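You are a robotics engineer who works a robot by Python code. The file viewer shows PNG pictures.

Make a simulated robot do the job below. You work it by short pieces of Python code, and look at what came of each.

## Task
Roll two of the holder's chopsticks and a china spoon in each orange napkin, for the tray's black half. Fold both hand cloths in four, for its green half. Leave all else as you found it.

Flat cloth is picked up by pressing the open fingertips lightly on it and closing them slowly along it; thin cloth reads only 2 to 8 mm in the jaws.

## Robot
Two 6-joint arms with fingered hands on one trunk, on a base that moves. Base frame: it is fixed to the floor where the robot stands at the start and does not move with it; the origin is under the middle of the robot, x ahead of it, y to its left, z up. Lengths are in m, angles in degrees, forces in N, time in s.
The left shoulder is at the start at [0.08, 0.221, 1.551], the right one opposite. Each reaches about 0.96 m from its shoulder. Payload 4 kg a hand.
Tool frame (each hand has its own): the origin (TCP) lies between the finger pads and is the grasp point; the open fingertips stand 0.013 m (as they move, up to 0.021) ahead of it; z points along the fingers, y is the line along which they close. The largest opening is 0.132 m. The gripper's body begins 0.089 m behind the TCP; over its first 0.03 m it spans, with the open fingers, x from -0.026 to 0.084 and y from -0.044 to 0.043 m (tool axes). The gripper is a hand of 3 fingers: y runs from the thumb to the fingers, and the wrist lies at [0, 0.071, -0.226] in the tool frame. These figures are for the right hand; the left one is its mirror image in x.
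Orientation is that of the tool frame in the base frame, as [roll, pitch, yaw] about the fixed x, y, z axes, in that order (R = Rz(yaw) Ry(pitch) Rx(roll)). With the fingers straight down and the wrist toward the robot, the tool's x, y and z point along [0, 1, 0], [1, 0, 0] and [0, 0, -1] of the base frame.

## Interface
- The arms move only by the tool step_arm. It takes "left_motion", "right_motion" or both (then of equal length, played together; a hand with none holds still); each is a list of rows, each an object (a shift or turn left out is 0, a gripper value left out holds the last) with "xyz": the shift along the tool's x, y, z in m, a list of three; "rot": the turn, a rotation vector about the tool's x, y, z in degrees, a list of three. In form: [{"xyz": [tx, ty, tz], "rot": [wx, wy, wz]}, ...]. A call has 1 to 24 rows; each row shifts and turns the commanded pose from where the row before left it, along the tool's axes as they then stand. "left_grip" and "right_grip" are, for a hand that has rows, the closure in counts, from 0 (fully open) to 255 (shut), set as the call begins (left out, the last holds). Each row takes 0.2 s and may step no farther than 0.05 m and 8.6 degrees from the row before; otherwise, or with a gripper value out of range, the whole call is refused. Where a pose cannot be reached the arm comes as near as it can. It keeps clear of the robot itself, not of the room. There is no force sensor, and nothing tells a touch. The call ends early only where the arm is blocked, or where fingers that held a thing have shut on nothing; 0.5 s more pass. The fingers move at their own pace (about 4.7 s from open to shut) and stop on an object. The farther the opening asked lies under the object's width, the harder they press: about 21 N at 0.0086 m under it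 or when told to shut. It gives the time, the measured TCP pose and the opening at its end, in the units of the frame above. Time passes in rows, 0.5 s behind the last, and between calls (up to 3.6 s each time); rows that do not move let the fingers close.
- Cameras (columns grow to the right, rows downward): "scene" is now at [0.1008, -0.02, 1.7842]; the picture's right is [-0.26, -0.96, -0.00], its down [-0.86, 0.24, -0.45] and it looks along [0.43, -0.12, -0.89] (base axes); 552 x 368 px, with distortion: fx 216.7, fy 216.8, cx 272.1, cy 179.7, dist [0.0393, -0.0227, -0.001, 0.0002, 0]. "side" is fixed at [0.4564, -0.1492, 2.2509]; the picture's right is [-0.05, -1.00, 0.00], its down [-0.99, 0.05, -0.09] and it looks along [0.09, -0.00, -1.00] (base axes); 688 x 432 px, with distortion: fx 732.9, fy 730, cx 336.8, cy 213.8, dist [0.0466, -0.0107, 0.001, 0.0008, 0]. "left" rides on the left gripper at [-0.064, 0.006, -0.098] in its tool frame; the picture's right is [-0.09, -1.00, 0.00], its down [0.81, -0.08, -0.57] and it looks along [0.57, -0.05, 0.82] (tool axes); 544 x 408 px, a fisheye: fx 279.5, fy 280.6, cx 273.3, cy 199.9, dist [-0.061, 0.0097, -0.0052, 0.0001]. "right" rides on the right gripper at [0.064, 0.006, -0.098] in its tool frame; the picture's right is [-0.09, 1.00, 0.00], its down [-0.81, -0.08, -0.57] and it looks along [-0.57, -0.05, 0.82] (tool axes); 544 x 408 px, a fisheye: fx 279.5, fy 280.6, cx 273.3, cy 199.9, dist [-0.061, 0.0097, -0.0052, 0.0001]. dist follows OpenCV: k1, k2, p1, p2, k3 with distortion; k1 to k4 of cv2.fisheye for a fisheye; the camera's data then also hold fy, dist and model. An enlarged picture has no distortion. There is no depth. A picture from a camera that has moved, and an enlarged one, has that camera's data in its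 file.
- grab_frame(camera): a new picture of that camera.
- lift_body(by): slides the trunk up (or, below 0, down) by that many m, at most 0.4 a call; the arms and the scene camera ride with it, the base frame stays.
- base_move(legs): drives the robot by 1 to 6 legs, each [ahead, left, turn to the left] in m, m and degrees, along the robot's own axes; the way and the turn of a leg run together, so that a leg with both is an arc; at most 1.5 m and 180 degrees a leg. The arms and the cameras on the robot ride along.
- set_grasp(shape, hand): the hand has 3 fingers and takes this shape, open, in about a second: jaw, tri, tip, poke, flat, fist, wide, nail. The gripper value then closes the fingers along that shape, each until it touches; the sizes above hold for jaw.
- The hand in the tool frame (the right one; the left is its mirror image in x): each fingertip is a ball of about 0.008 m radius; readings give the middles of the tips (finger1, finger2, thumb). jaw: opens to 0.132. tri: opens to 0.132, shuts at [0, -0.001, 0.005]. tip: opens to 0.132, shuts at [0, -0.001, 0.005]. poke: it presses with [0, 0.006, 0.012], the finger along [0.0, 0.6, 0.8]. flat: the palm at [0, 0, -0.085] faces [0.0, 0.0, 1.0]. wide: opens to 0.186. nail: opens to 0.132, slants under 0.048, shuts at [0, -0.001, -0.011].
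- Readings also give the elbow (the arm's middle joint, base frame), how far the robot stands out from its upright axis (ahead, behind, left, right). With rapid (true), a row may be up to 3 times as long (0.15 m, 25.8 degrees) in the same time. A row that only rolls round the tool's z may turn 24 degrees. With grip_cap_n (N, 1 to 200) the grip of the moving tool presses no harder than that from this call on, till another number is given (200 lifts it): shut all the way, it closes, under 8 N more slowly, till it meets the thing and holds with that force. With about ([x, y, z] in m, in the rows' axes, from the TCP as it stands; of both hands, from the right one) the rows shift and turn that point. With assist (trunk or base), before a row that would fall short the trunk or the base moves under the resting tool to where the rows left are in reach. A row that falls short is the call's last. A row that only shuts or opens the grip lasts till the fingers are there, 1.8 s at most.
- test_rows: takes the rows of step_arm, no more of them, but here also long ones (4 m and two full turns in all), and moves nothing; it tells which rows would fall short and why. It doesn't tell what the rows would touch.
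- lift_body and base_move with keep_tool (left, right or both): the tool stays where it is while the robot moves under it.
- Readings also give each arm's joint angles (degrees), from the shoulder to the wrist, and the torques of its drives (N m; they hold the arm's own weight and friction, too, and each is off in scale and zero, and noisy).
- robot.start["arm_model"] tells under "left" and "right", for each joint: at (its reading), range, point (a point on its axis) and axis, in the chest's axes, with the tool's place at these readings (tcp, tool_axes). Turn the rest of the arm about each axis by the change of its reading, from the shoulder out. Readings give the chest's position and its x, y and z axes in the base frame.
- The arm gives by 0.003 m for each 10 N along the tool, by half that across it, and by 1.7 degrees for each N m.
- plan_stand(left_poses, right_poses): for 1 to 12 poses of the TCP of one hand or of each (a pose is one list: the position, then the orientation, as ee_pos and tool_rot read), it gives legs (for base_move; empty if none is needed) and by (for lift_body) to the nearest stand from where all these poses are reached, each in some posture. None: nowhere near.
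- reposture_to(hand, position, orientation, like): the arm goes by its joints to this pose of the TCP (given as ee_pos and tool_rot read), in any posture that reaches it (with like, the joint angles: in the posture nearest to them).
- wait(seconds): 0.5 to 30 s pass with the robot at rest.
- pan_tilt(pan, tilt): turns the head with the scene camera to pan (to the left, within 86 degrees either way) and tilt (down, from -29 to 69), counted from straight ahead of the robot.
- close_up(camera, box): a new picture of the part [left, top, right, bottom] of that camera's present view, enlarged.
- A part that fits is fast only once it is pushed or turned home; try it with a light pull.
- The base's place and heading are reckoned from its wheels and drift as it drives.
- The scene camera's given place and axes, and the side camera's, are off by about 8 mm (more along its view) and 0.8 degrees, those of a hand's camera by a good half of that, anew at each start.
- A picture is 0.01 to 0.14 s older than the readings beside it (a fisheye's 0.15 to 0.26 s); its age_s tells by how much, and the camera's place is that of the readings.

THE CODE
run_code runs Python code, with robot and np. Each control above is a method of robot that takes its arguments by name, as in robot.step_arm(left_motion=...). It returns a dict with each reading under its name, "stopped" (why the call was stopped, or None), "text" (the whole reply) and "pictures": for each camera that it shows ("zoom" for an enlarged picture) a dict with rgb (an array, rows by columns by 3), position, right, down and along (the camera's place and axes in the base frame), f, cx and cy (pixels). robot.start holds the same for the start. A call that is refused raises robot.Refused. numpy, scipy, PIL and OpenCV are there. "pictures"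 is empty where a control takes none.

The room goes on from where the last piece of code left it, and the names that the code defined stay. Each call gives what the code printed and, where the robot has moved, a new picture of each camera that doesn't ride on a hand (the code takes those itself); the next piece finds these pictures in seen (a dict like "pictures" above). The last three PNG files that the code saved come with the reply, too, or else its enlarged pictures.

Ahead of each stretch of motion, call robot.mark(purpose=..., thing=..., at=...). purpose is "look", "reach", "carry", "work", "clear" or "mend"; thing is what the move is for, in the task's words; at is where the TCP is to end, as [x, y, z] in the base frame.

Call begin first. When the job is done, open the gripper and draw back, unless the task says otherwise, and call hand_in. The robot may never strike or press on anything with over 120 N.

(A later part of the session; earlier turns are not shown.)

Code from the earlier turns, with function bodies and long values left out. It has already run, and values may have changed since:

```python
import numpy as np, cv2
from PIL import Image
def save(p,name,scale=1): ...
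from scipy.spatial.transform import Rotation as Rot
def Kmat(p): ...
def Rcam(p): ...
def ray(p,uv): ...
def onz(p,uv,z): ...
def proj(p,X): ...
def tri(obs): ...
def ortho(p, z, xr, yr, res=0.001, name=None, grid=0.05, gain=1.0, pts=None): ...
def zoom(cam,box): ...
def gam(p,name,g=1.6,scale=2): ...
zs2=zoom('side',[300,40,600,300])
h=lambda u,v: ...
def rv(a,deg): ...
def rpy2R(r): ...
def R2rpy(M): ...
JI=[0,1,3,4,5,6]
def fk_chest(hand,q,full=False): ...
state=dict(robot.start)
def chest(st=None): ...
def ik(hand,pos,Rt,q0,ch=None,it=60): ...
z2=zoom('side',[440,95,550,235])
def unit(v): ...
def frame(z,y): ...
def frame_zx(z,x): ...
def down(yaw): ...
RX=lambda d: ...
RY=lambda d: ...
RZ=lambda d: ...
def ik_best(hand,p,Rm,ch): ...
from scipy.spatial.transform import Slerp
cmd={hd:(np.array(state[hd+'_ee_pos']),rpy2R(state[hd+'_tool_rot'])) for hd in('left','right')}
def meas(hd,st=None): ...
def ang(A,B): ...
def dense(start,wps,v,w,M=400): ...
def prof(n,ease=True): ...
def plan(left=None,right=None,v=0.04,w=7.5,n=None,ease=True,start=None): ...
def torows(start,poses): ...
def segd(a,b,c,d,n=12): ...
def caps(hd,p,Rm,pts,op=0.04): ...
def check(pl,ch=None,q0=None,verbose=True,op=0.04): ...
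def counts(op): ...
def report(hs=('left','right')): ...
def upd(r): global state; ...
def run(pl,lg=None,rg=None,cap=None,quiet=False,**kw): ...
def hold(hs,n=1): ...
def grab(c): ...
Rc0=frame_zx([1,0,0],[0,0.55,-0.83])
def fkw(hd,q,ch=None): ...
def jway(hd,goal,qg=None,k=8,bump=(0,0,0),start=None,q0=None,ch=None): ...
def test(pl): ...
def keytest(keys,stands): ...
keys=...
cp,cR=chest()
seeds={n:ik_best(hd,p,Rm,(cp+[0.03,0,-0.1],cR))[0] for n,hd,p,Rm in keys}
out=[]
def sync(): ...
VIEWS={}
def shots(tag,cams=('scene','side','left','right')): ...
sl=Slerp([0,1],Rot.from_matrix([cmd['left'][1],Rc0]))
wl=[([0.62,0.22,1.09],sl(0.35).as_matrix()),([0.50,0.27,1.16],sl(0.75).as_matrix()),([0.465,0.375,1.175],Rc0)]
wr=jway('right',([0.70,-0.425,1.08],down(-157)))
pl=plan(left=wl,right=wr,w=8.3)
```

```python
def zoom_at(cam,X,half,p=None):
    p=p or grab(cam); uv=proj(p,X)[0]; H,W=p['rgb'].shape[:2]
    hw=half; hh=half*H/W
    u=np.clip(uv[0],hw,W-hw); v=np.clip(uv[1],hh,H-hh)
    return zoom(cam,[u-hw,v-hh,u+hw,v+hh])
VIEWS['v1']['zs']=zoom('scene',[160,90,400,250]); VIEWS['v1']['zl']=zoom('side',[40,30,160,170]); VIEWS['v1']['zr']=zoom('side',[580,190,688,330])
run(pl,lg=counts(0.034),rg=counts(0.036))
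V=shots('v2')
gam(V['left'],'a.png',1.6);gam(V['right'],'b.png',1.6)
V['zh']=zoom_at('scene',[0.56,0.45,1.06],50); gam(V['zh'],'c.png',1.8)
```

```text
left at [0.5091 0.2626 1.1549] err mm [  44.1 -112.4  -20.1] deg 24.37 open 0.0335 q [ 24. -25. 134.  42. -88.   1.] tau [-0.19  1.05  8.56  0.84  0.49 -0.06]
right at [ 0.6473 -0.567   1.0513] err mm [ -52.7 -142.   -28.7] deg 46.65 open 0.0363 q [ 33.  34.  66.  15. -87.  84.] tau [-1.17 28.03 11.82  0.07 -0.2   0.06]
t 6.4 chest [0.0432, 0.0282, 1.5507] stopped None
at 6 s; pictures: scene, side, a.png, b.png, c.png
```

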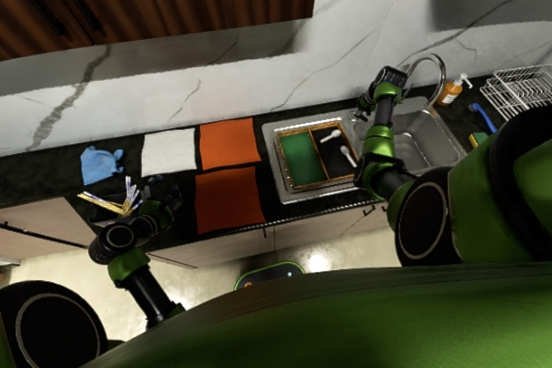

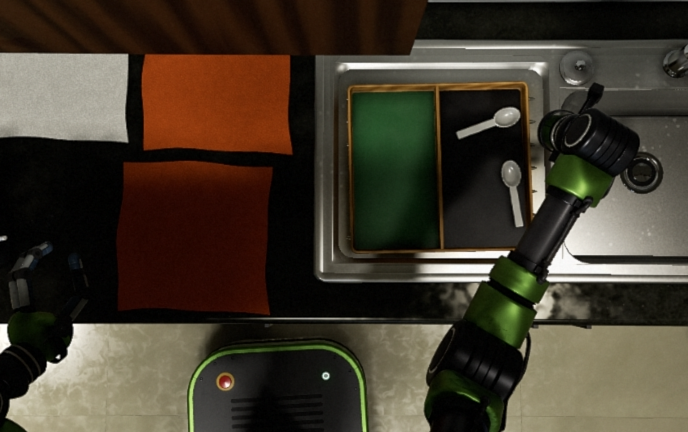

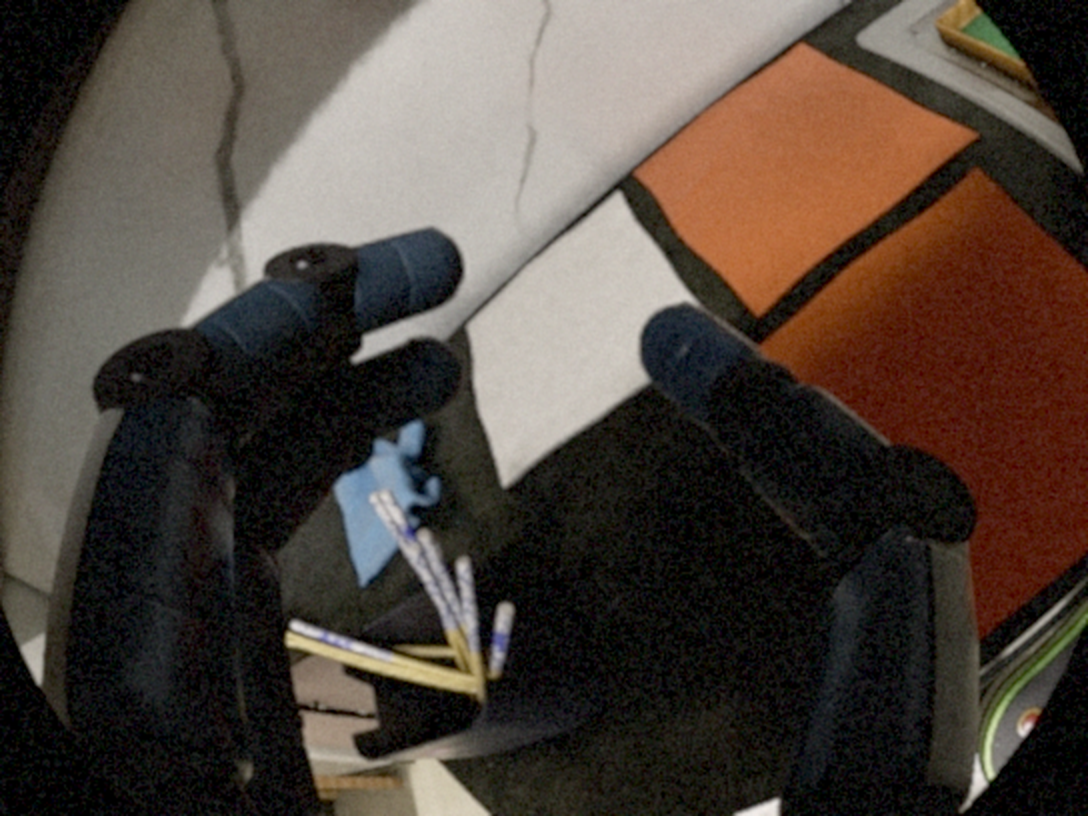

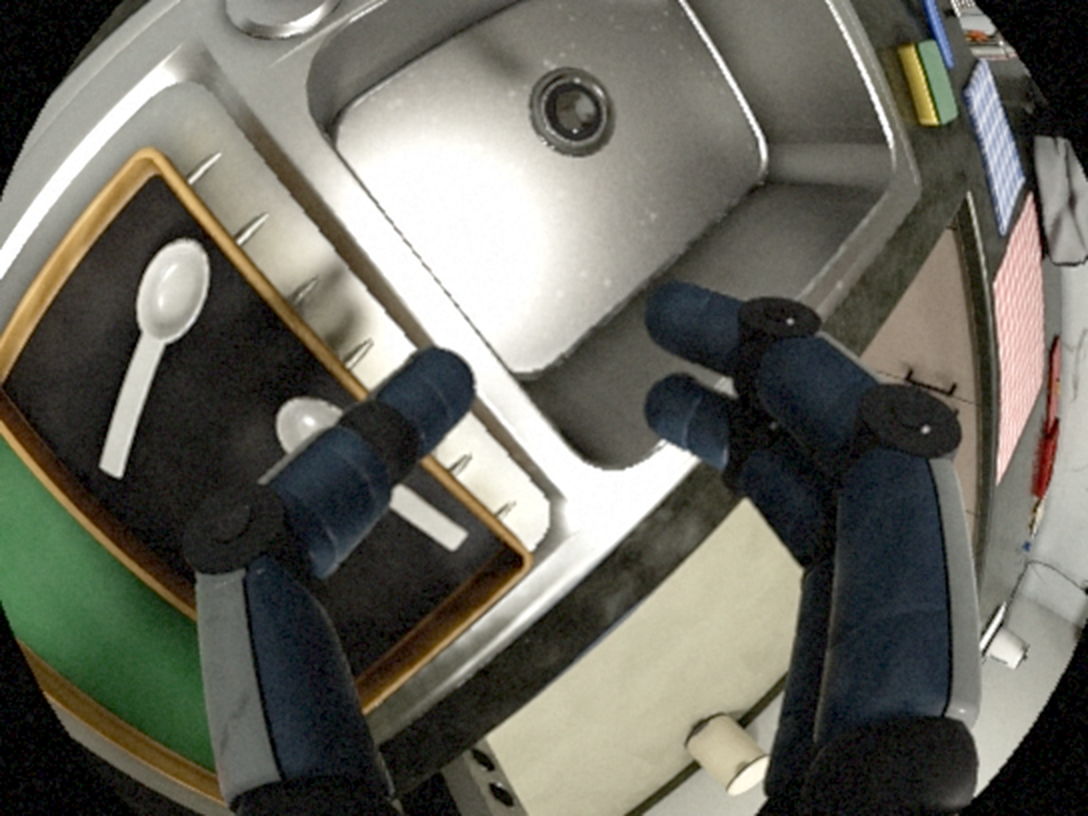

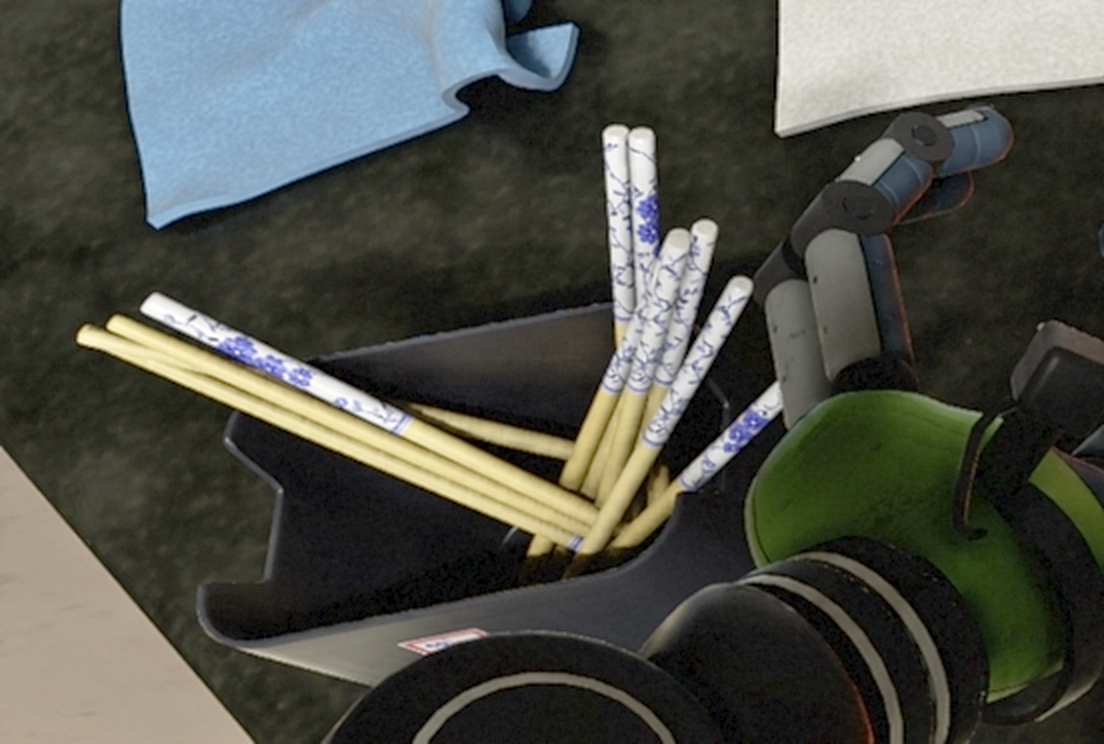

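```python
print(state['text'][:1500])
for hd in('left','right'):
    p,Rm=meas(hd); d=[(round(np.linalg.norm(p-q)*1000,1),round(ang(Rm,Q),1)) for q,Q in pl[hd]]; print(hd,np.argmin([a[0] for a in d]),d[12:19])
V['zl']=zoom_at('left',[0.56,0.43,1.07],70); gam(V['zl'],'a.png',1.7)
V['zd']=zoom('side',[0,190,110,300]); gam(V['zd'],'b.png',1.8)
V['zr']=zoom('right',[30,100,250,300]); gam(V['zr'],'c.png',1.2)
```

```text
time_s: 6.4
left_ee_pos: [0.5091, 0.2626, 1.1549]
left_tool_rot: [113.3, 39.8, 98.4]
left_opening: 0.0335
left_shape: jaw
left_fingertips: [[-0.0121, 0.0251, 0.0046], [0.012, 0.0252, 0.0047], [0.0003, -0.0259, 0.0041]]
left_joint angles: [23.7, -24.8, 0.0, 134.4, 42.1, -87.8, 1.4]
left_joint torques: [-0.19, 1.05, 1.7, 8.56, 0.84, 0.49, -0.06]
left_elbow: [0.008, 0.201, 1.194]
left hand out of reach, approached as far as the arm can: row 17 (row 17: the arm would meet the robot's body; short by 0.013 m and 4.0 degrees)
right_ee_pos: [0.6473, -0.567, 1.0513]
right_tool_rot: [153.4, -14.1, -27.4]
right_opening: 0.0363
right_shape: jaw
right_fingertips: [[0.0125, 0.0252, 0.0047], [-0.0117, 0.0254, 0.0053], [-0.0001, -0.0274, 0.0037]]
right_joint angles: [32.6, 33.8, 0.0, 65.7, 14.7, -86.6, 83.8]
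right_joint torques: [-1.17, 28.03, -0.29, 11.82, 0.07, -0.2, 0.06]
right_elbow: [0.322, -0.321, 1.26]
left joints allow a turn about the tool's z of: [0.0, -40.0]
right joints allow a turn about the tool's z of: [80.0, -130.0]
trunk travel left (down, up): [-0.803, 0.037]
robot x, y, heading: [0.0386, 0.0311, -0.2]
stands out: [0.69, 0.29, 0.37, 0.64]
chest position: [0.0432, 0.0282, 1.5507]
chest axes: [[1.0, -0.0011, -0.0019], [0.0011, 1.0, 0.0008], [0.0019, -0.0008, 1.0]]
head pan, tilt: [-15.3, 63.1]
left 15 [(np.float64(59.0), np.float64(12.7)), (np.float64(39.3), np.float64(8.7)), (np.float64(20.2), np.float64(4.5)), (np.float64(3.2), np.float64(0.4)), (np.float64(12.1), np.float64(3.8)), (np.float64(29.0), np.float64(7.9)), (np.float64(48.3), np.float64(11.9))]
right 16 [(np.float64(72.3), np.float64(32.1)), (np.float64(56.9), np.float64(24.1)), (np.float64(40.3), np.float64(16.1)), (np.float64(21.6), np.float64(8.1)), (np.float64(1.9), np.float64(0.2)), (np.float64(21.4), np.float64(7.9)), (np.float64(45.9), np.float64(16.0))]
at 6 s; pictures: a.png, b.png, c.png
```

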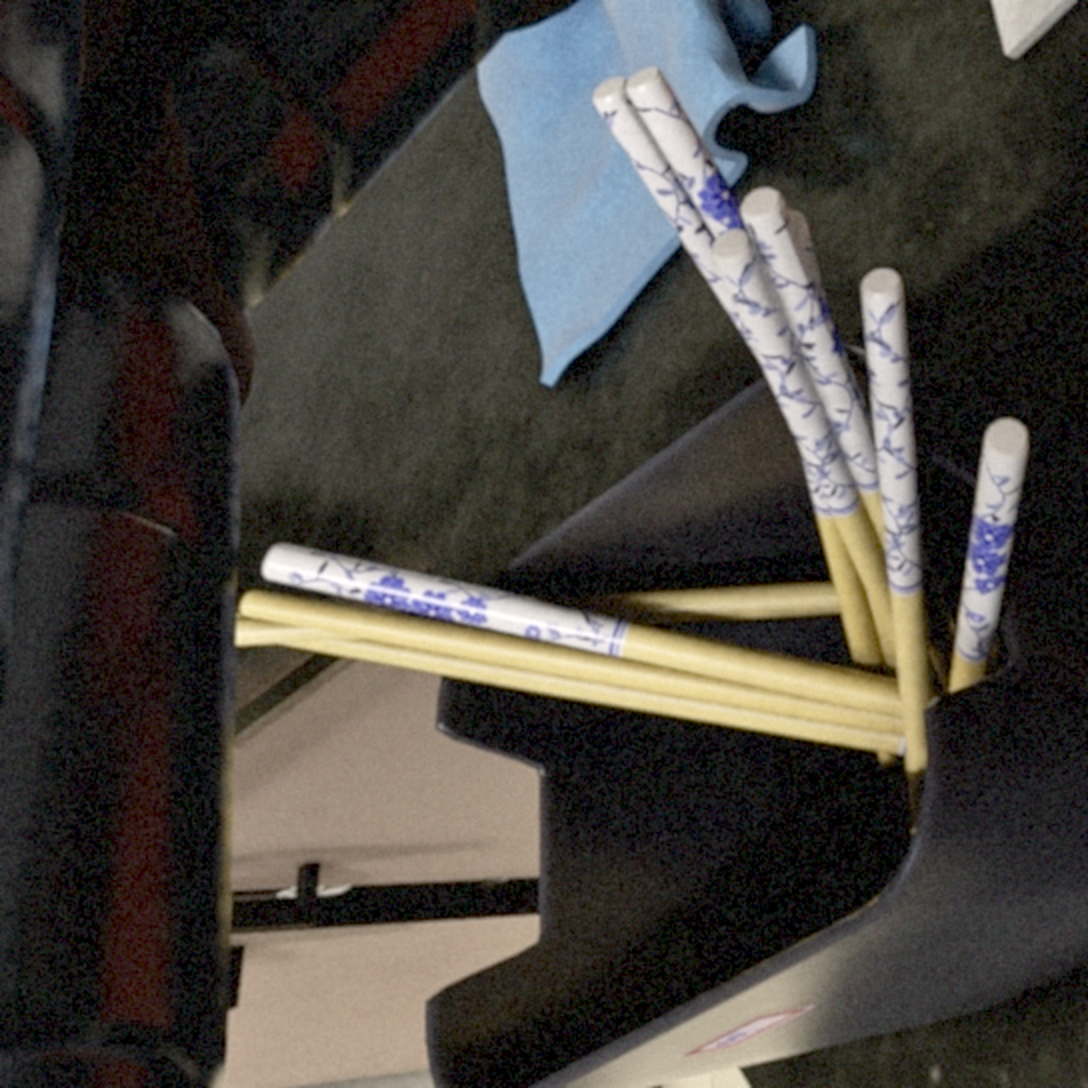

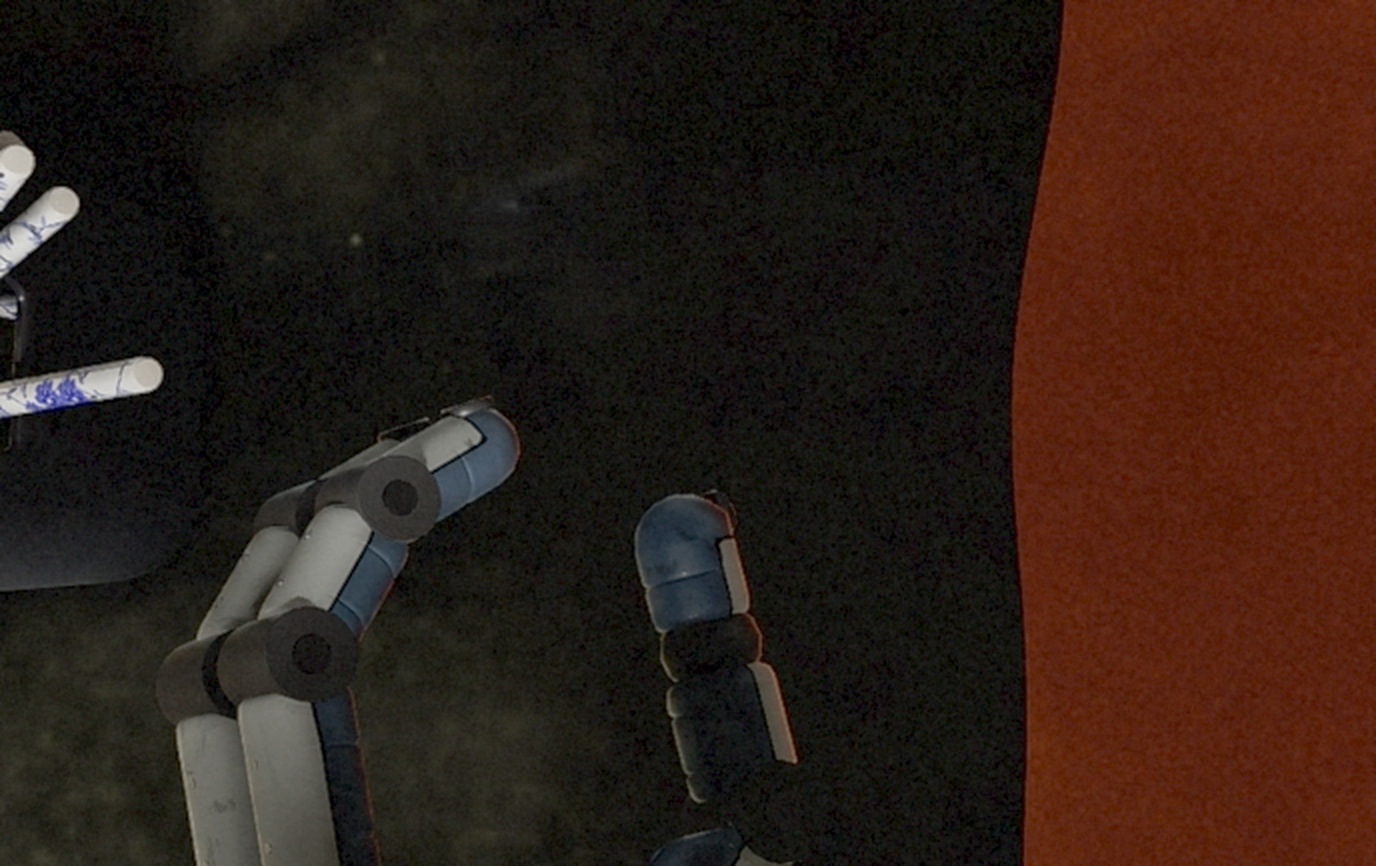

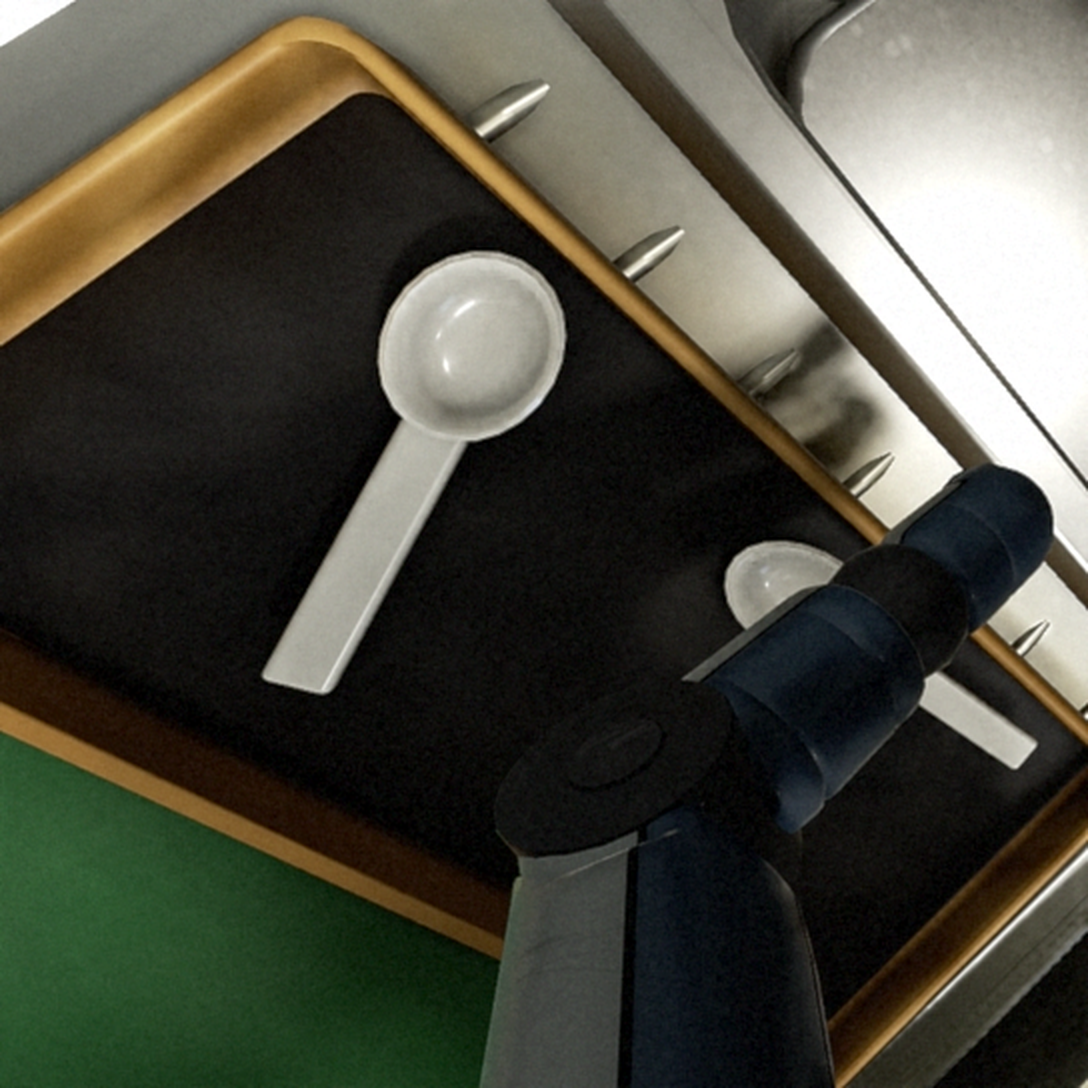

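```python
sync()
def run(pl,lg=None,rg=None,cap=None,quiet=False,force=False,**kw):
    n=len(next(iter(pl.values()))); nch=int(np.ceil(n/24)); edges=np.linspace(0,n,nch+1).round().astype(int)
    for a,b in zip(edges[:-1],edges[1:]):
        args=dict(kw)
        for hd,ps in pl.items(): args[hd+'_motion']=torows(cmd[hd],ps[a:b])
        t=robot.test_rows(**{k:v for k,v in args.items() if k.endswith('_motion')})['text']
        if 'every row is in reach' not in t and not force: raise RuntimeError('not run: '+t[:700])
        if a==0:
            if lg is not None: args['left_grip']=lg
            if rg is not None: args['right_grip']=rg
            if cap is not None: args['grip_cap_n']=cap
        r=upd(robot.step_arm(**args))
        for hd,ps in pl.items(): cmd[hd]=ps[b-1]
        odd=[l for l in r['text'].split('\n') if not any(l.startswith(s) for s in('time_s','left_','right_','left joints','right joints','trunk travel','robot x','stands out','chest','head pan'))]
        if odd: print('NOTE',odd)
        if r['stopped'] or 'out of reach' in r['text']:
            print('STOPPED',r['stopped']); report(pl.keys())
            for hd in pl: cmd[hd]=meas(hd)
            raise RuntimeError('call ended early')
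    if not quiet: report(pl.keys())
    return r
CORN={'N1fl':([0.690,0.230],[1,1]),'N1fr':([0.668,-0.045],[1,-1]),'N1nr':([0.392,-0.026],[-1,-1]),'N1nl':([0.415,0.253],[-1,1]),
'N2nl':([0.710,0.192],[-1,1]),'N2nr':([0.689,-0.082],[-1,-1]),'N2fl':([0.985,0.175],[1,1]),'N2fr':([0.967,-0.10],[1,-1]),
'Wnr':([0.728,0.219],[-1,-1]),'Wfr':([0.977,0.203],[1,-1]),'Wnl':([0.748,0.470],[-1,1]),'Wfl':([0.995,0.452],[1,1]),'Bnl':([0.772,0.715],[-1,1])}
def mask_of(rgb,kind):
    f=cv2.GaussianBlur(rgb.astype(np.float32),(0,0),1.5)
    if kind=='N': return f[...,0]-f[...,2]
    if kind=='B': return f[...,2]-f[...,0]
    return f.min(2)
def findcorner(p,name,X,d,rad=0.016):
    c=proj(p,X)[0]; c2=proj(p,X+np.r_[unit(d)*0.01,0])[0]; sc=np.linalg.norm(c2-c)/0.01
    # rectify a patch on the counter, take the blob's extreme point along the corner's bisector
    res=0.0002; g=np.arange(-0.03,0.03,res); A,B=np.meshgrid(g,g,indexing='ij')
    W3=np.c_[X[0]-A.ravel(),X[1]-B.ravel(),np.full(A.size,X[2])]
    uv=proj(p,W3).reshape(A.shape+(2,)).astype(np.float32); im=cv2.remap(p['rgb'],uv[...,0],uv[...,1],cv2.INTER_LINEAR)
    m=mask_of(im,name[0]); s=np.array([150+unit(d)[0]*0.022/res,150+unit(d)[1]*0.022/res]).astype(int)
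    hi=np.median(m[s[0]-5:s[0]+5,s[1]-5:s[1]+5]); lo=np.percentile(m,10)
    n,lab=cv2.connectedComponents((m>lo+0.45*(hi-lo)).astype(np.uint8)); blob=lab==lab[s[0],s[1]]
    idx=np.argwhere(blob); k=np.argmax(-idx@unit(d)); r,cc=idx[k]
    im=(255*(im/255.)**0.6).astype(np.uint8); cv2.circle(im,(int(cc),int(r)),5,(0,255,0),1)
    return uv[r,cc].astype(float),im
OBSV=[]
def addobs(tag,cam,p,uv,name,sig=None):
    full=VIEWS[tag][cam]
    OBSV.append(dict(tag=tag,cam=cam,d=ray(p,uv)[0],o=np.array(p['position']),Rc=Rcam(full),name=name,sig=sig or {'side':0.0006,'scene':0.0008,'left':0.0015,'right':0.0015}[cam]))
tiles=[];cand=[]
for cam in('side','scene','left'):
    full=V[cam];H,W=full['rgb'].shape[:2]
    for nme,(xy,d) in CORN.items():
        X=np.r_[xy,0.886]; uv=proj(full,X)[0]
        if not(5<uv[0]<W-5 and 5<uv[1]<H-5) or (cam=='side' and xy[0]>0.88): continue
        zp=zoom_at(cam,X,46,full); u,im=findcorner(zp,nme,X,d)
        im=cv2.resize(im,(180,180)); cv2.putText(im,'%d %s %s'%(len(cand),cam,nme),(2,12),0,0.45,(255,255,0),1); tiles.append(im); cand.append((cam,zp,u,nme))
def montage(tiles,nc,name):
    tiles=list(tiles)
    while len(tiles)%nc: tiles.append(np.zeros_like(tiles[0]))
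    Image.fromarray(np.vstack([np.hstack(tiles[i:i+nc]) for i in range(0,len(tiles),nc)])).save(name)
montage(tiles,7,'a.png')
```

```text
at 6 s; pictures: a.png
```

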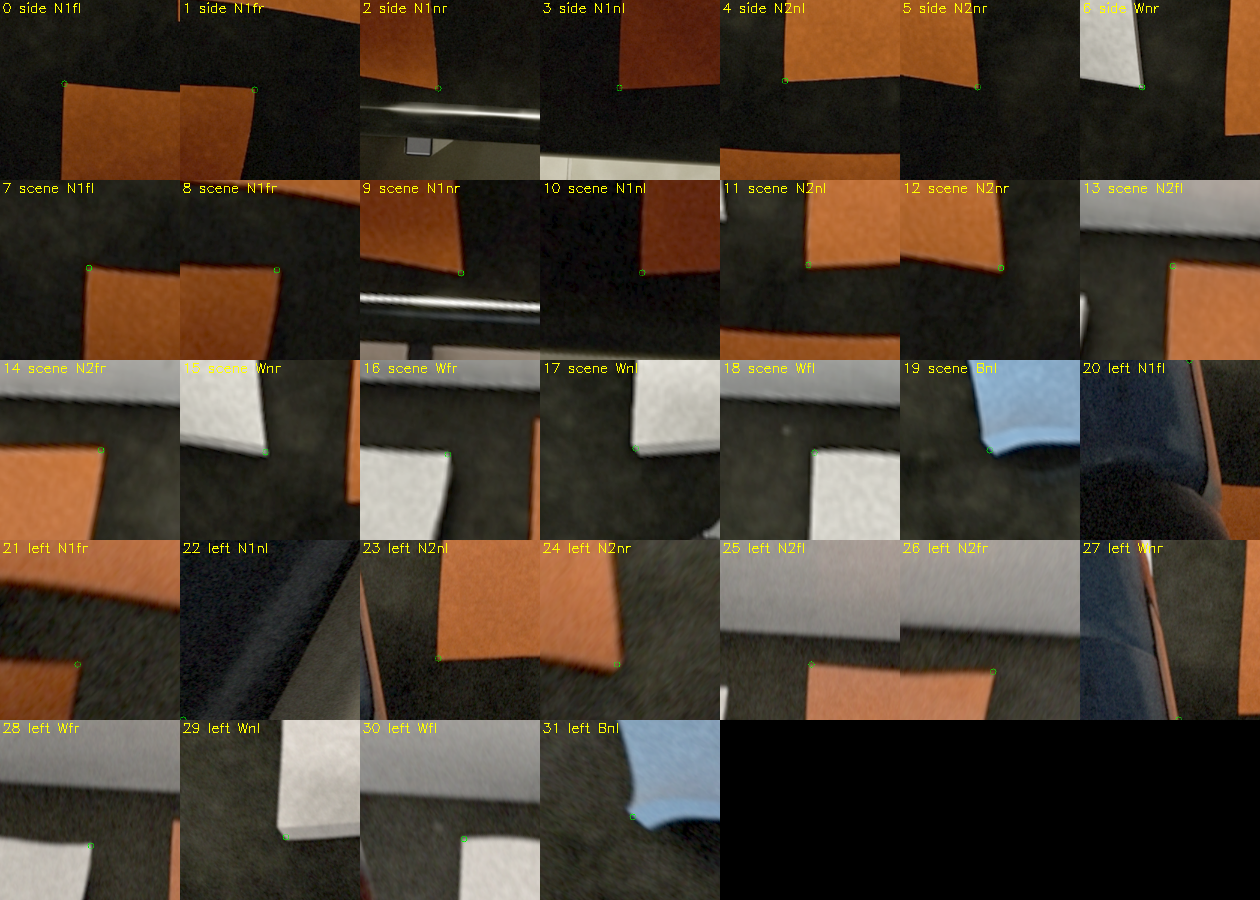

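```python
for i,(cam,zp,u,nme) in enumerate(cand):
    if i in(20,22,27,19,31): continue
    addobs('v2',cam,zp,u,nme,sig=None if nme[0]=='N' else {'side':0.001,'scene':0.0015,'left':0.003}[cam])
def tips(hd,st=None):
    st=st or state; p,Rm=meas(hd,st); return p+np.array(st[hd+'_fingertips'])@Rm.T
def virt(p,X,size,N=220):
    # pinhole view of 'size' m across, centred on X
    o=np.array(p['position']); a=unit(X-o); r=unit(p['right']-a*(p['right']@a)); dn=np.cross(a,r); f=N/size*np.linalg.norm(X-o)
    u,v=np.meshgrid(np.arange(N)-N/2,np.arange(N)-N/2); D=a+u[...,None]/f*r+v[...,None]/f*dn
    uv=proj(p,o+D.reshape(-1,3)).reshape(N,N,2).astype(np.float32)
    q=dict(position=o,right=r,down=dn,along=a,f=f,cx=N/2,cy=N/2,rgb=cv2.remap(p['rgb'],uv[...,0],uv[...,1],cv2.INTER_CUBIC)); return q
def tile(q,label,g=1.7,circ=None,size=None):
    im=(255*(q['rgb']/255.)**(1/g)).astype(np.uint8); N=im.shape[0]
    cv2.drawMarker(im,(N//2,N//2),(0,255,0),cv2.MARKER_CROSS,8,1)
    if circ: cv2.circle(im,(N//2,N//2),int(round(circ/size*N)),(0,255,0),1)
    cv2.putText(im,label,(2,12),0,0.45,(255,255,0),1); cv2.rectangle(im,(0,0),(N-1,N-1),(255,255,255),1); return im
T=[];tiles=[]
for cam,hd in(('side','left'),('scene','left'),('left','left'),('right','right')):
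    for k,X in enumerate(tips(hd)):
        zp=zoom_at(cam,X,46 if cam in('side','scene') else 90,V[cam]); q=virt(zp,X,0.044); T.append((cam,q,hd,k,X)); tiles.append(tile(q,'%d %s %s %d'%(len(T)-1,cam,hd,k),circ=0.008,size=0.044,g=2))
montage(tiles,6,'a.png')
T2=[];tiles=[]
for nme,X in(('s1',[0.703,-0.389,0.905]),('s2',[0.529,-0.49,0.905]),('r1',[0.78,-0.53,0.89])):
    for cam in('side','scene','right'):
        zp=zoom_at(cam,X,46,V[cam]); q=virt(zp,np.array(X),0.06,300); T2.append((cam,q,nme)); tiles.append(tile(q,'%d %s %s'%(len(T2)-1,cam,nme),g=1.2))
montage(tiles,3,'b.png')
```

```text
at 6 s; pictures: a.png, b.png
```

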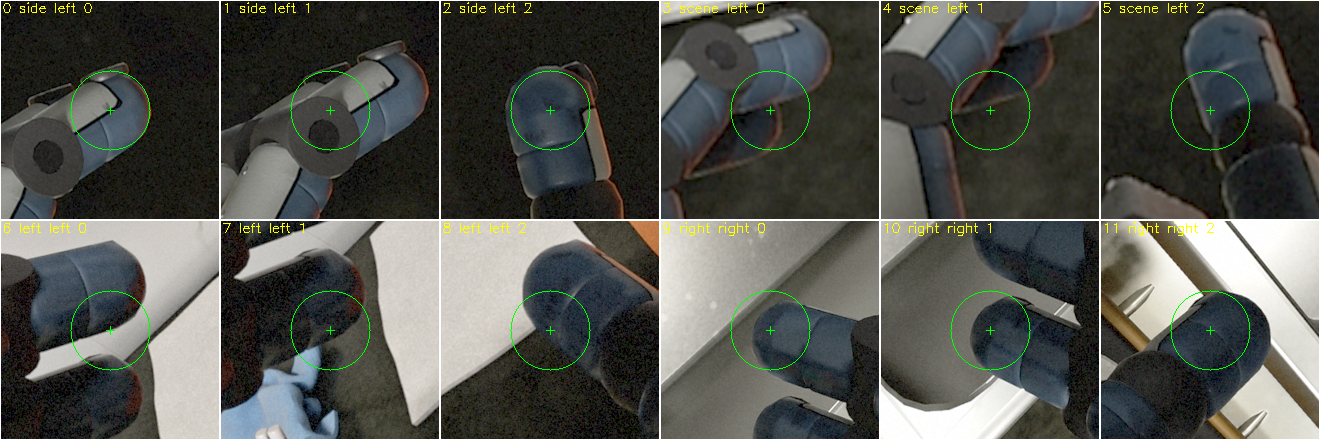

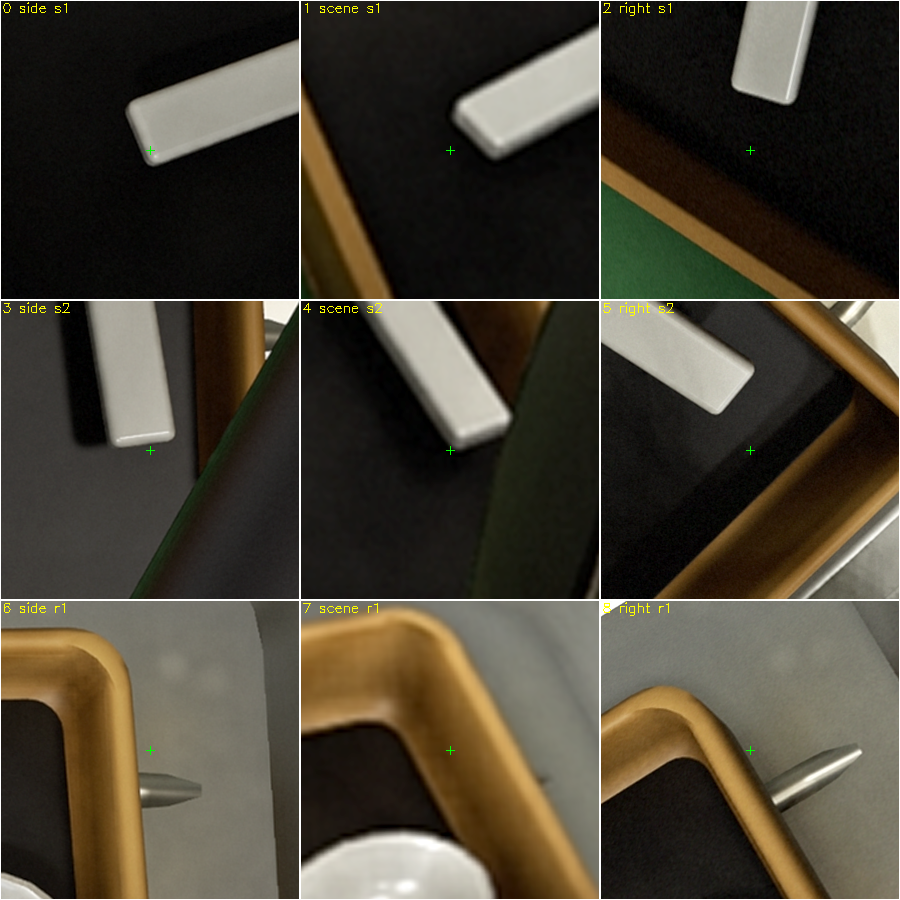

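```python
from scipy.optimize import least_squares
KNOWN={}
for i,uv in{0:(109,109),2:(110,110),3:(130,55),5:(127,52),6:(103,68),7:(104,76),8:(126,66),9:(133,124),10:(130,118),11:(129,113)}.items():
    cam,q,hd,k,X=T[i]; nm='tip_v2_%s%d'%(hd,k); KNOWN[nm]=X
    addobs('v2',cam,q,uv,nm,sig=0.0009/np.linalg.norm(X-q['position']))
for i,uv in{0:(141,135),1:(174,127),2:(162,93),3:(143,138),4:(181,125),5:(136,92),6:(202,190),8:(260,150)}.items():
    cam,q,nm=T2[i]; addobs('v2',cam,q,uv,nm,sig=0.003 if cam=='right' else None)
tiles=[];cand=[]
for tag in('v0','v1'):
    full=VIEWS[tag]['left']
    for nme,(xy,d) in CORN.items():
        X=np.r_[xy,0.886]; uv=proj(full,X)[0]
        if not(5<uv[0]<539 and 5<uv[1]<403) or nme=='Bnl': continue
        u,im=findcorner(full,nme,X,d); im=cv2.resize(im,(180,180)); cv2.putText(im,'%d %s %s'%(len(cand),tag,nme),(2,12),0,0.45,(255,255,0),1); tiles.append(im); cand.append((tag,full,u,nme))
montage(tiles,7,'a.png')
CAMS=['side','scene','left','right']
CAL={c:np.zeros(6) for c in CAMS}
def bundle(verbose=True):
    names=sorted({o['name'] for o in OBSV}-set(KNOWN)); X0=[]
    for nm in names:
        A=np.eye(3)*1e-6;b=np.array([0.6,0,0.88])*1e-6
        for o in OBSV:
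            if o['name']==nm: M=np.eye(3)-np.outer(o['d'],o['d']);A+=M;b+=M@o['o']
        if nm[0] in 'NW': A[2,2]+=1;b[2]+=0.885
        X0.append(np.linalg.solve(A,b))
    def res(x,det=False):
        c={k:x[6*i:6*i+6] for i,k in enumerate(CAMS)}; zc=x[24]; b0=x[25:28]; Xs=dict(zip(names,x[28:].reshape(-1,3))); r=[];dt=[]
        dR={k:Rot.from_rotvec(v[3:]).as_matrix() for k,v in c.items()}
        for o in OBSV:
            Rc=o['Rc']; d=Rc@dR[o['cam']]@Rc.T@o['d']; oo=o['o']+Rc@c[o['cam']][:3]
            if o['tag']=='v0' and o['cam']!='side': Z=RZ(np.degrees(b0[2])); d=Z@d; oo=Z@oo+[b0[0],b0[1],0]
            X=KNOWN.get(o['name'],Xs.get(o['name'])); e=np.cross(d,unit(X-oo)); r+=list(e/o['sig']); dt.append((o['tag'],o['cam'],o['name'],round(np.linalg.norm(e)*np.linalg.norm(X-oo)*1000,1)))
        for k,v in c.items():
            s=1 if k in('side','scene') else 0.6; r+=list(v[:3]/(np.array([0.006,0.006,0.012])*s))+list(v[3:]/(0.011*s))
        r+=list(b0/[0.002,0.002,0.002])
        for nm in names:
            if nm[0]=='N': r.append((Xs[nm][2]-zc-0.001)/0.0005)
            if nm[0]=='W': r.append((Xs[nm][2]-zc-0.003)/0.0015)
        return (dt,Xs) if det else np.array(r)
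    s=least_squares(res,np.r_[np.zeros(24),0.885,np.zeros(3),np.ravel(X0)],loss='soft_l1',x_scale=0.01)
    for i,k in enumerate(CAMS): CAL[k]=s.x[6*i:6*i+6]
    dt,Xs=res(s.x,True); cov=np.linalg.inv(s.jac.T@s.jac)
    if verbose:
        for k in CAMS: print(k,(CAL[k][:3]*1000).round(1),np.degrees(CAL[k][3:]).round(2))
        print('zc',s.x[24].round(4),'+-',np.sqrt(cov[24,24]).round(4),'b0',s.x[25:28].round(4),'cost',s.cost.round(1),len(OBSV))
        print([d for d in dt if d[3]>1.2]); print({k:v.round(4).tolist() for k,v in Xs.items()})
    return Xs,s.x[24]
Xs,zc_=bundle()
```

```text
side [-1.3 -6.1  2.3] [-0.32  0.03 -0.08]
scene [-2.3 10.3  6.6] [-0.1  -0.36  0.06]
left [-0.6  4.9 11.9] [-0.71 -0.25 -0.03]
right [-4.1 -1.5  1.9] [ 0.08  0.14 -0.13]
zc 0.8612 +- 0.0029 b0 [-0. -0.  0.] cost 11.5 45
[('v2', 'left', 'tip_v2_left2', np.float64(1.5)), ('v2', 'right', 'tip_v2_right0', np.float64(1.4))]
{'N1fl': [0.6939, 0.245, 0.8622], 'N1fr': [0.67, -0.0375, 0.8623], 'N1nl': [0.413, 0.2634, 0.8622], 'N1nr': [0.3896, -0.0198, 0.8622], 'N2fl': [0.9943, 0.1881, 0.8622], 'N2fr': [0.9733, -0.0942, 0.8623], 'N2nl': [0.7149, 0.2067, 0.8621], 'N2nr': [0.6922, -0.0759, 0.8622], 'Wfl': [1.0019, 0.4689, 0.8643], 'Wfr': [0.9817, 0.2174, 0.8644], 'Wnl': [0.7514, 0.4861, 0.8641], 'Wnr': [0.7305, 0.2344, 0.8641], 'r1': [0.7763, -0.5465, 0.8601], 's1': [0.7088, -0.3898, 0.8826], 's2': [0.5316, -0.4932, 0.8835]}
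at 6 s; pictures: a.png
```

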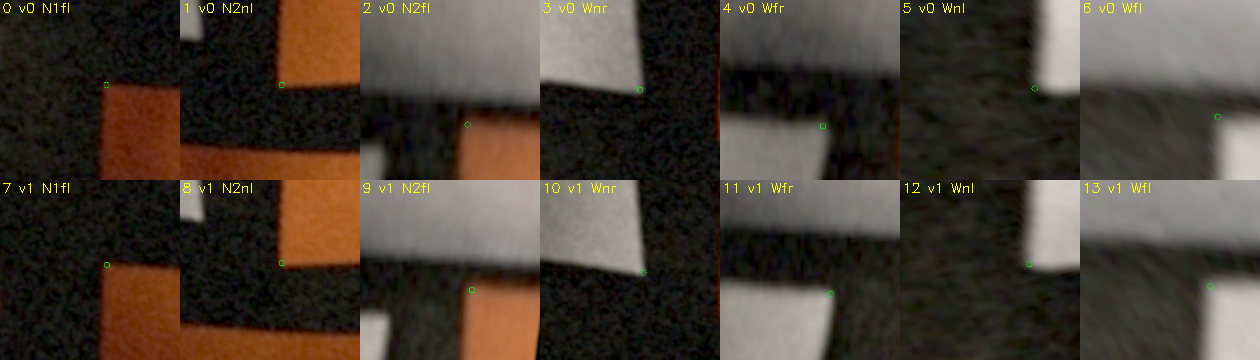

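```python
for tag,full,u,nme in cand: addobs(tag,'left',full,u,nme,sig=0.004)
Xs,zc_=bundle()
def fix(p,cam,full=None):
    Rc=Rcam(full if full is not None else p); M=Rc@Rot.from_rotvec(CAL[cam][3:]).as_matrix()@Rc.T
    q=dict(p); q['position']=np.array(p['position'])+Rc@CAL[cam][:3]
    for k in('right','down','along'): q[k]=M@p[k]
    return q
def cg(cam): return fix(grab(cam),cam)
def cz(cam,X,half):
    full=grab(cam); return fix(zoom_at(cam,X,half,full),cam,full)
zl=fix(V['zl'],'left',V['left']); zh=fix(V['zh'],'scene',V['scene']); zd=fix(V['zd'],'side')
tops={'c0':[(zl,h(1007,438)),(zd,h(145,374))],
'c1':[(zl,h(882,280)),(zh,h(742,284)),(zd,h(61,203))],
'c2':[(zl,h(765,200)),(zh,h(705,227)),(zd,h(17,160))],
'c5':[(zl,h(732,244)),(zh,h(677,237))],
'c6':[(zl,h(793,220)),(zd,h(7,145))],
'c3':[(zl,h(643,77)),(zh,h(642,134))],
'c4':[(zl,h(610,88)),(zh,h(615,131))],
'c7':[(zl,h(268,562)),(zh,h(149,303))],
'c0band':[(zl,h(970,660)),(zh,h(688,480))],
'c1band':[(zl,h(906,590)),(zh,h(653,442))],
'c2band':[(zl,h(866,490)),(zh,h(661,383))],
'c5band':[(zl,h(846,513)),(zh,h(635,390))],
'c7band':[(zl,h(620,640)),(zh,h(403,423))],
'rimA':[(zl,h(440,725)),(zh,h(228,438))],
'rimB':[(zl,h(541,770)),(zh,h(280,489))],
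'rimC':[(zl,h(541,941)),(zh,h(266,583))],
'rimD':[(zl,h(430,1003)),(zh,h(202,587))],
}
CH={}
for k,o in tops.items():
    X,e=tri(o); CH[k]=X; print(k,X.round(4),e)
for k in('c0','c1','c2','c5','c7'):
    d=CH[k]-CH[k+'band']; print(k,unit(d).round(3),np.linalg.norm(d).round(4),'to counter',((CH[k][2]-0.866)/unit(d)[2]).round(3))
```

```text
side [-7.4  0.2  1.8] [-0.08  0.34  0.21]
scene [-8.5 17.2  7.7] [0.33 0.05 0.41]
left [-1.3  6.  15.6] [0.   0.06 0.01]
right [-4.8 -1.5  2.4] [ 0.06  0.57 -0.28]
zc 0.8638 +- 0.0016 b0 [-0.0017 -0.0008 -0.001 ] cost 25.8 59
[('v2', 'left', 'Wnl', np.float64(2.0)), ('v2', 'left', 'tip_v2_left2', np.float64(2.0)), ('v2', 'right', 'tip_v2_right0', np.float64(1.4)), ('v0', 'left', 'N2fl', np.float64(1.6)), ('v0', 'left', 'Wfr', np.float64(1.9)), ('v1', 'left', 'N2fl', np.float64(1.8)), ('v1', 'left', 'Wfr', np.float64(1.8)), ('v1', 'left', 'Wnl', np.float64(2.0)), ('v1', 'left', 'Wfl', np.float64(1.7))]
{'N1fl': [0.6946, 0.2412, 0.8648], 'N1fr': [0.6697, -0.0393, 0.8647], 'N1nl': [0.4149, 0.2616, 0.8647], 'N1nr': [0.3898, -0.0199, 0.8647], 'N2fl': [0.9952, 0.1821, 0.8648], 'N2fr': [0.9733, -0.0993, 0.8649], 'N2nl': [0.7158, 0.2032, 0.8646], 'N2nr': [0.6917, -0.0779, 0.8646], 'Wfl': [1.0038, 0.4619, 0.867], 'Wfr': [0.9829, 0.2118, 0.8669], 'Wnl': [0.7544, 0.4809, 0.8669], 'Wnr': [0.7318, 0.2306, 0.8668], 'r1': [0.7719, -0.5469, 0.8704], 's1': [0.7068, -0.392, 0.8844], 's2': [0.5294, -0.4946, 0.8833]}
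c0 [0.5521 0.3986 1.019 ] [0.0003, 0.0003]
c1 [0.5891 0.4129 1.0244] [0.0006, 0.0002, 0.0007]
c2 [0.5956 0.4091 1.0529] [0.0007, 0.0003, 0.0006]
c5 [0.5952 0.4193 1.0512] [0.0006, 0.0006]
c6 [0.6004 0.4172 1.0392] [0.0008, 0.0008]
c3 [0.6313 0.4247 1.0617] [0.0, 0.0]
c4 [0.634  0.4326 1.063 ] [0.0001, 0.0001]
c7 [0.6276 0.5942 1.0377] [0.0006, 0.0006]
c0band [0.5477 0.4575 0.973 ] [0.0008, 0.0008]
c1band [0.5665 0.47   0.9726] [0.0001, 0.0001]
c2band [0.5777 0.4566 0.9921] [0.0001, 0.0001]
c5band [0.58   0.4681 0.987 ] [0.0003, 0.0003]
c7band [0.5933 0.5493 0.9804] [0.0001, 0.0001]
rimA [0.596  0.5973 0.994 ] [0.0002, 0.0002]
rimB [0.5866 0.5974 0.9682] [0.0003, 0.0003]
rimC [0.5522 0.5993 0.9684] [0.0005, 0.0005]
rimD [0.5433 0.6015 0.9933] [0.0004, 0.0004]
c0 [ 0.059 -0.787  0.614] 0.0749 to counter 0.249
c1 [ 0.281 -0.711  0.645] 0.0803 to counter 0.246
c2 [ 0.225 -0.6    0.768] 0.0793 to counter 0.244
c5 [ 0.185 -0.595  0.782] 0.082 to counter 0.237
c7 [0.426 0.559 0.712] 0.0804 to counter 0.241
at 6 s; pictures: none, as the robot has not moved
```

```python
ZC=0.864
zr=fix(V['zr'],'right',V['right']); z2f=fix(z2,'side'); zs2f=fix(zs2,'side'); Rf=fix(V['right'],'right')
zt=cz('scene',[0.66,-0.36,0.88],60); gam(zt,'a.png',1.3)
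for k,o in {'sp1 end':[(zr,h(296,683)),(z2f,h(459,249))],'neckL':[(zr,h(402,420)),(z2f,h(679,146))],'neckR':[(zr,h(466,441)),(z2f,h(695,189))],
 'floor far right':[(zr,h(372,93)),(zs2f,h(915,168))],'rim far right':[(zr,h(315,22)),(zs2f,h(938,146))]}.items(): print(k,tri(o))
for k,uv in{'bowl1 tip':(841,112),'bowl2 tip':(777,404),'neck2':(799,571),'end2':(838,808)}.items(): print(k,onz(z2f,h(*uv),0.886).round(4))
```

```text
sp1 end (array([ 0.70723888, -0.39171335,  0.88394571]), [0.0, 0.0])
neckL (array([ 0.7354844 , -0.46138173,  0.88382041]), [0.0001, 0.0001])
neckR (array([ 0.72291414, -0.46580937,  0.88113772]), [0.0006, 0.0006])
floor far right (array([ 0.79068621, -0.515627  ,  0.87017103]), [0.0004, 0.0004])
rim far right (array([ 0.79582099, -0.52208254,  0.89819667]), [0.0004, 0.0004])
bowl1 tip [ 0.7427 -0.5113  0.886 ]
bowl2 tip [ 0.6537 -0.4847  0.886 ]
neck2 [ 0.6023 -0.4874  0.886 ]
end2 [ 0.5297 -0.4936  0.886 ]
at 6 s; pictures: a.png
```

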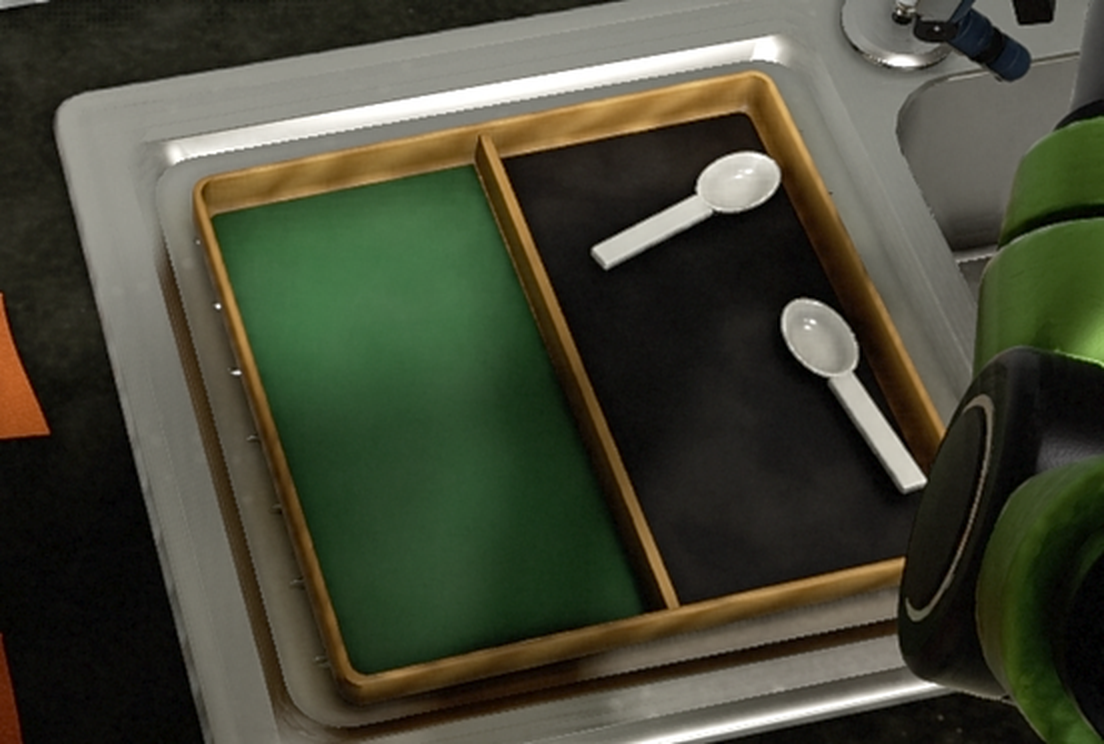

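```python
OBS={'holder':(np.array([0.565,0.525,0.88]),np.array([0.565,0.525,0.93]),0.075),
 'c0':(CH['c0band'],CH['c0'],0.004),'c1':(CH['c1band'],CH['c1'],0.004),'c2':(CH['c2band'],CH['c2'],0.004),'c5':(CH['c5band'],CH['c5'],0.004),
 'c3':(np.array([0.60,0.47,0.995]),CH['c3'],0.006),'cl':(CH['c7band'],CH['c7'],0.012)}
def stick_grasp(top,u,back,phi,zref=(1,0,0)):
    u=unit(u); z0=unit(np.array(zref,float)-u*(u@np.array(zref,float))); R0=frame_zx(z0,-u); Rm=R0@rv([1,0,0],phi)
    return top-u*back-Rm[:,2]*0.0035,Rm
u0=unit(CH['c0']-CH['c0band'])
gp,gR=stick_grasp(CH['c0'],u0,0.026,15); print(gp,gR.round(2))
robot.mark(purpose='reach',thing='chopstick in the holder and china spoon',at=gp.round(3).tolist())
upd(robot.lift_body(by=-0.09)); sync(); report()
sp1=np.array([0.7233,-0.4445,0.8865]); Rs1=down(-163)
pre=gp+u0*0.035-gR[:,2]*0.022
pl=plan(left=[([0.53,0.32,1.058],Slerp([0,1],Rot.from_matrix([cmd['left'][1],gR]))(0.5).as_matrix()),(pre,gR)],
        right=[([0.69,-0.50,0.975],Slerp([0,1],Rot.from_matrix([cmd['right'][1],Rs1]))(0.55).as_matrix()),(sp1+[0,0,0.05],Rs1)],w=6)
check(pl,op=0.034); test(pl)
```

```text
[0.54714945 0.41949741 1.00387209] [[-0.06  0.26  0.96]
 [ 0.79  0.61 -0.11]
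 [-0.61  0.75 -0.24]]
left at [0.5088 0.2625 1.151 ] err mm [0. 0. 0.] deg 0.00 open 0.0335 q [ 24. -25. 134.  42. -88.   1.] tau [-1.81 -0.27  8.51  0.66  0.61  0.08]
right at [ 0.6473 -0.5664  1.0467] err mm [0. 0. 0.] deg 0.00 open 0.0363 q [ 32.  34.  66.  15. -87.  84.] tau [-1.530e+00  2.851e+01  1.082e+01  1.100e-01 -5.000e-02 -2.000e-02]
t 7.4 chest [0.043, 0.0281, 1.5466] stopped None
left 11 rows; ik err 0.0000 0.0 qmin [ 23. -24. 103.  42. -87. -31.] qmax [ 45. -12. 132.  48. -82.   1.] end [ 45. -12. 103.  48. -87. -31.] dq 4.0
   near: {'c0': (0.028, 'fing', 9), 'c1': (0.054, 'fing', 10), 'c2': (0.052, 'fing', 10), 'c5': (0.053, 'fing', 10)}
right 11 rows; ik err 0.0000 0.0 qmin [ 27.  35.  26.  16. -84.  86.] qmax [ 32.  45.  62.  38. -47. 115.] end [ 27.  45.  26.  38. -47. 115.] dq 4.0
   near: {}
   arm-arm 0.318 ('upper', 'upper', 3)
every row is in reach
left fingertips at the last pose, as now bent (base frame): [[0.54, 0.399, 1.055], [0.538, 0.418, 1.04], [0.525, 0.378, 1.01]]
right fingertips at the last pose, as now bent (base frame): [[0.703, -0.464, 0.931], [0.696, -0.441, 0.931], [0.749, -0.437, 0.932]]
at 7 s; pictures: scene, side
```

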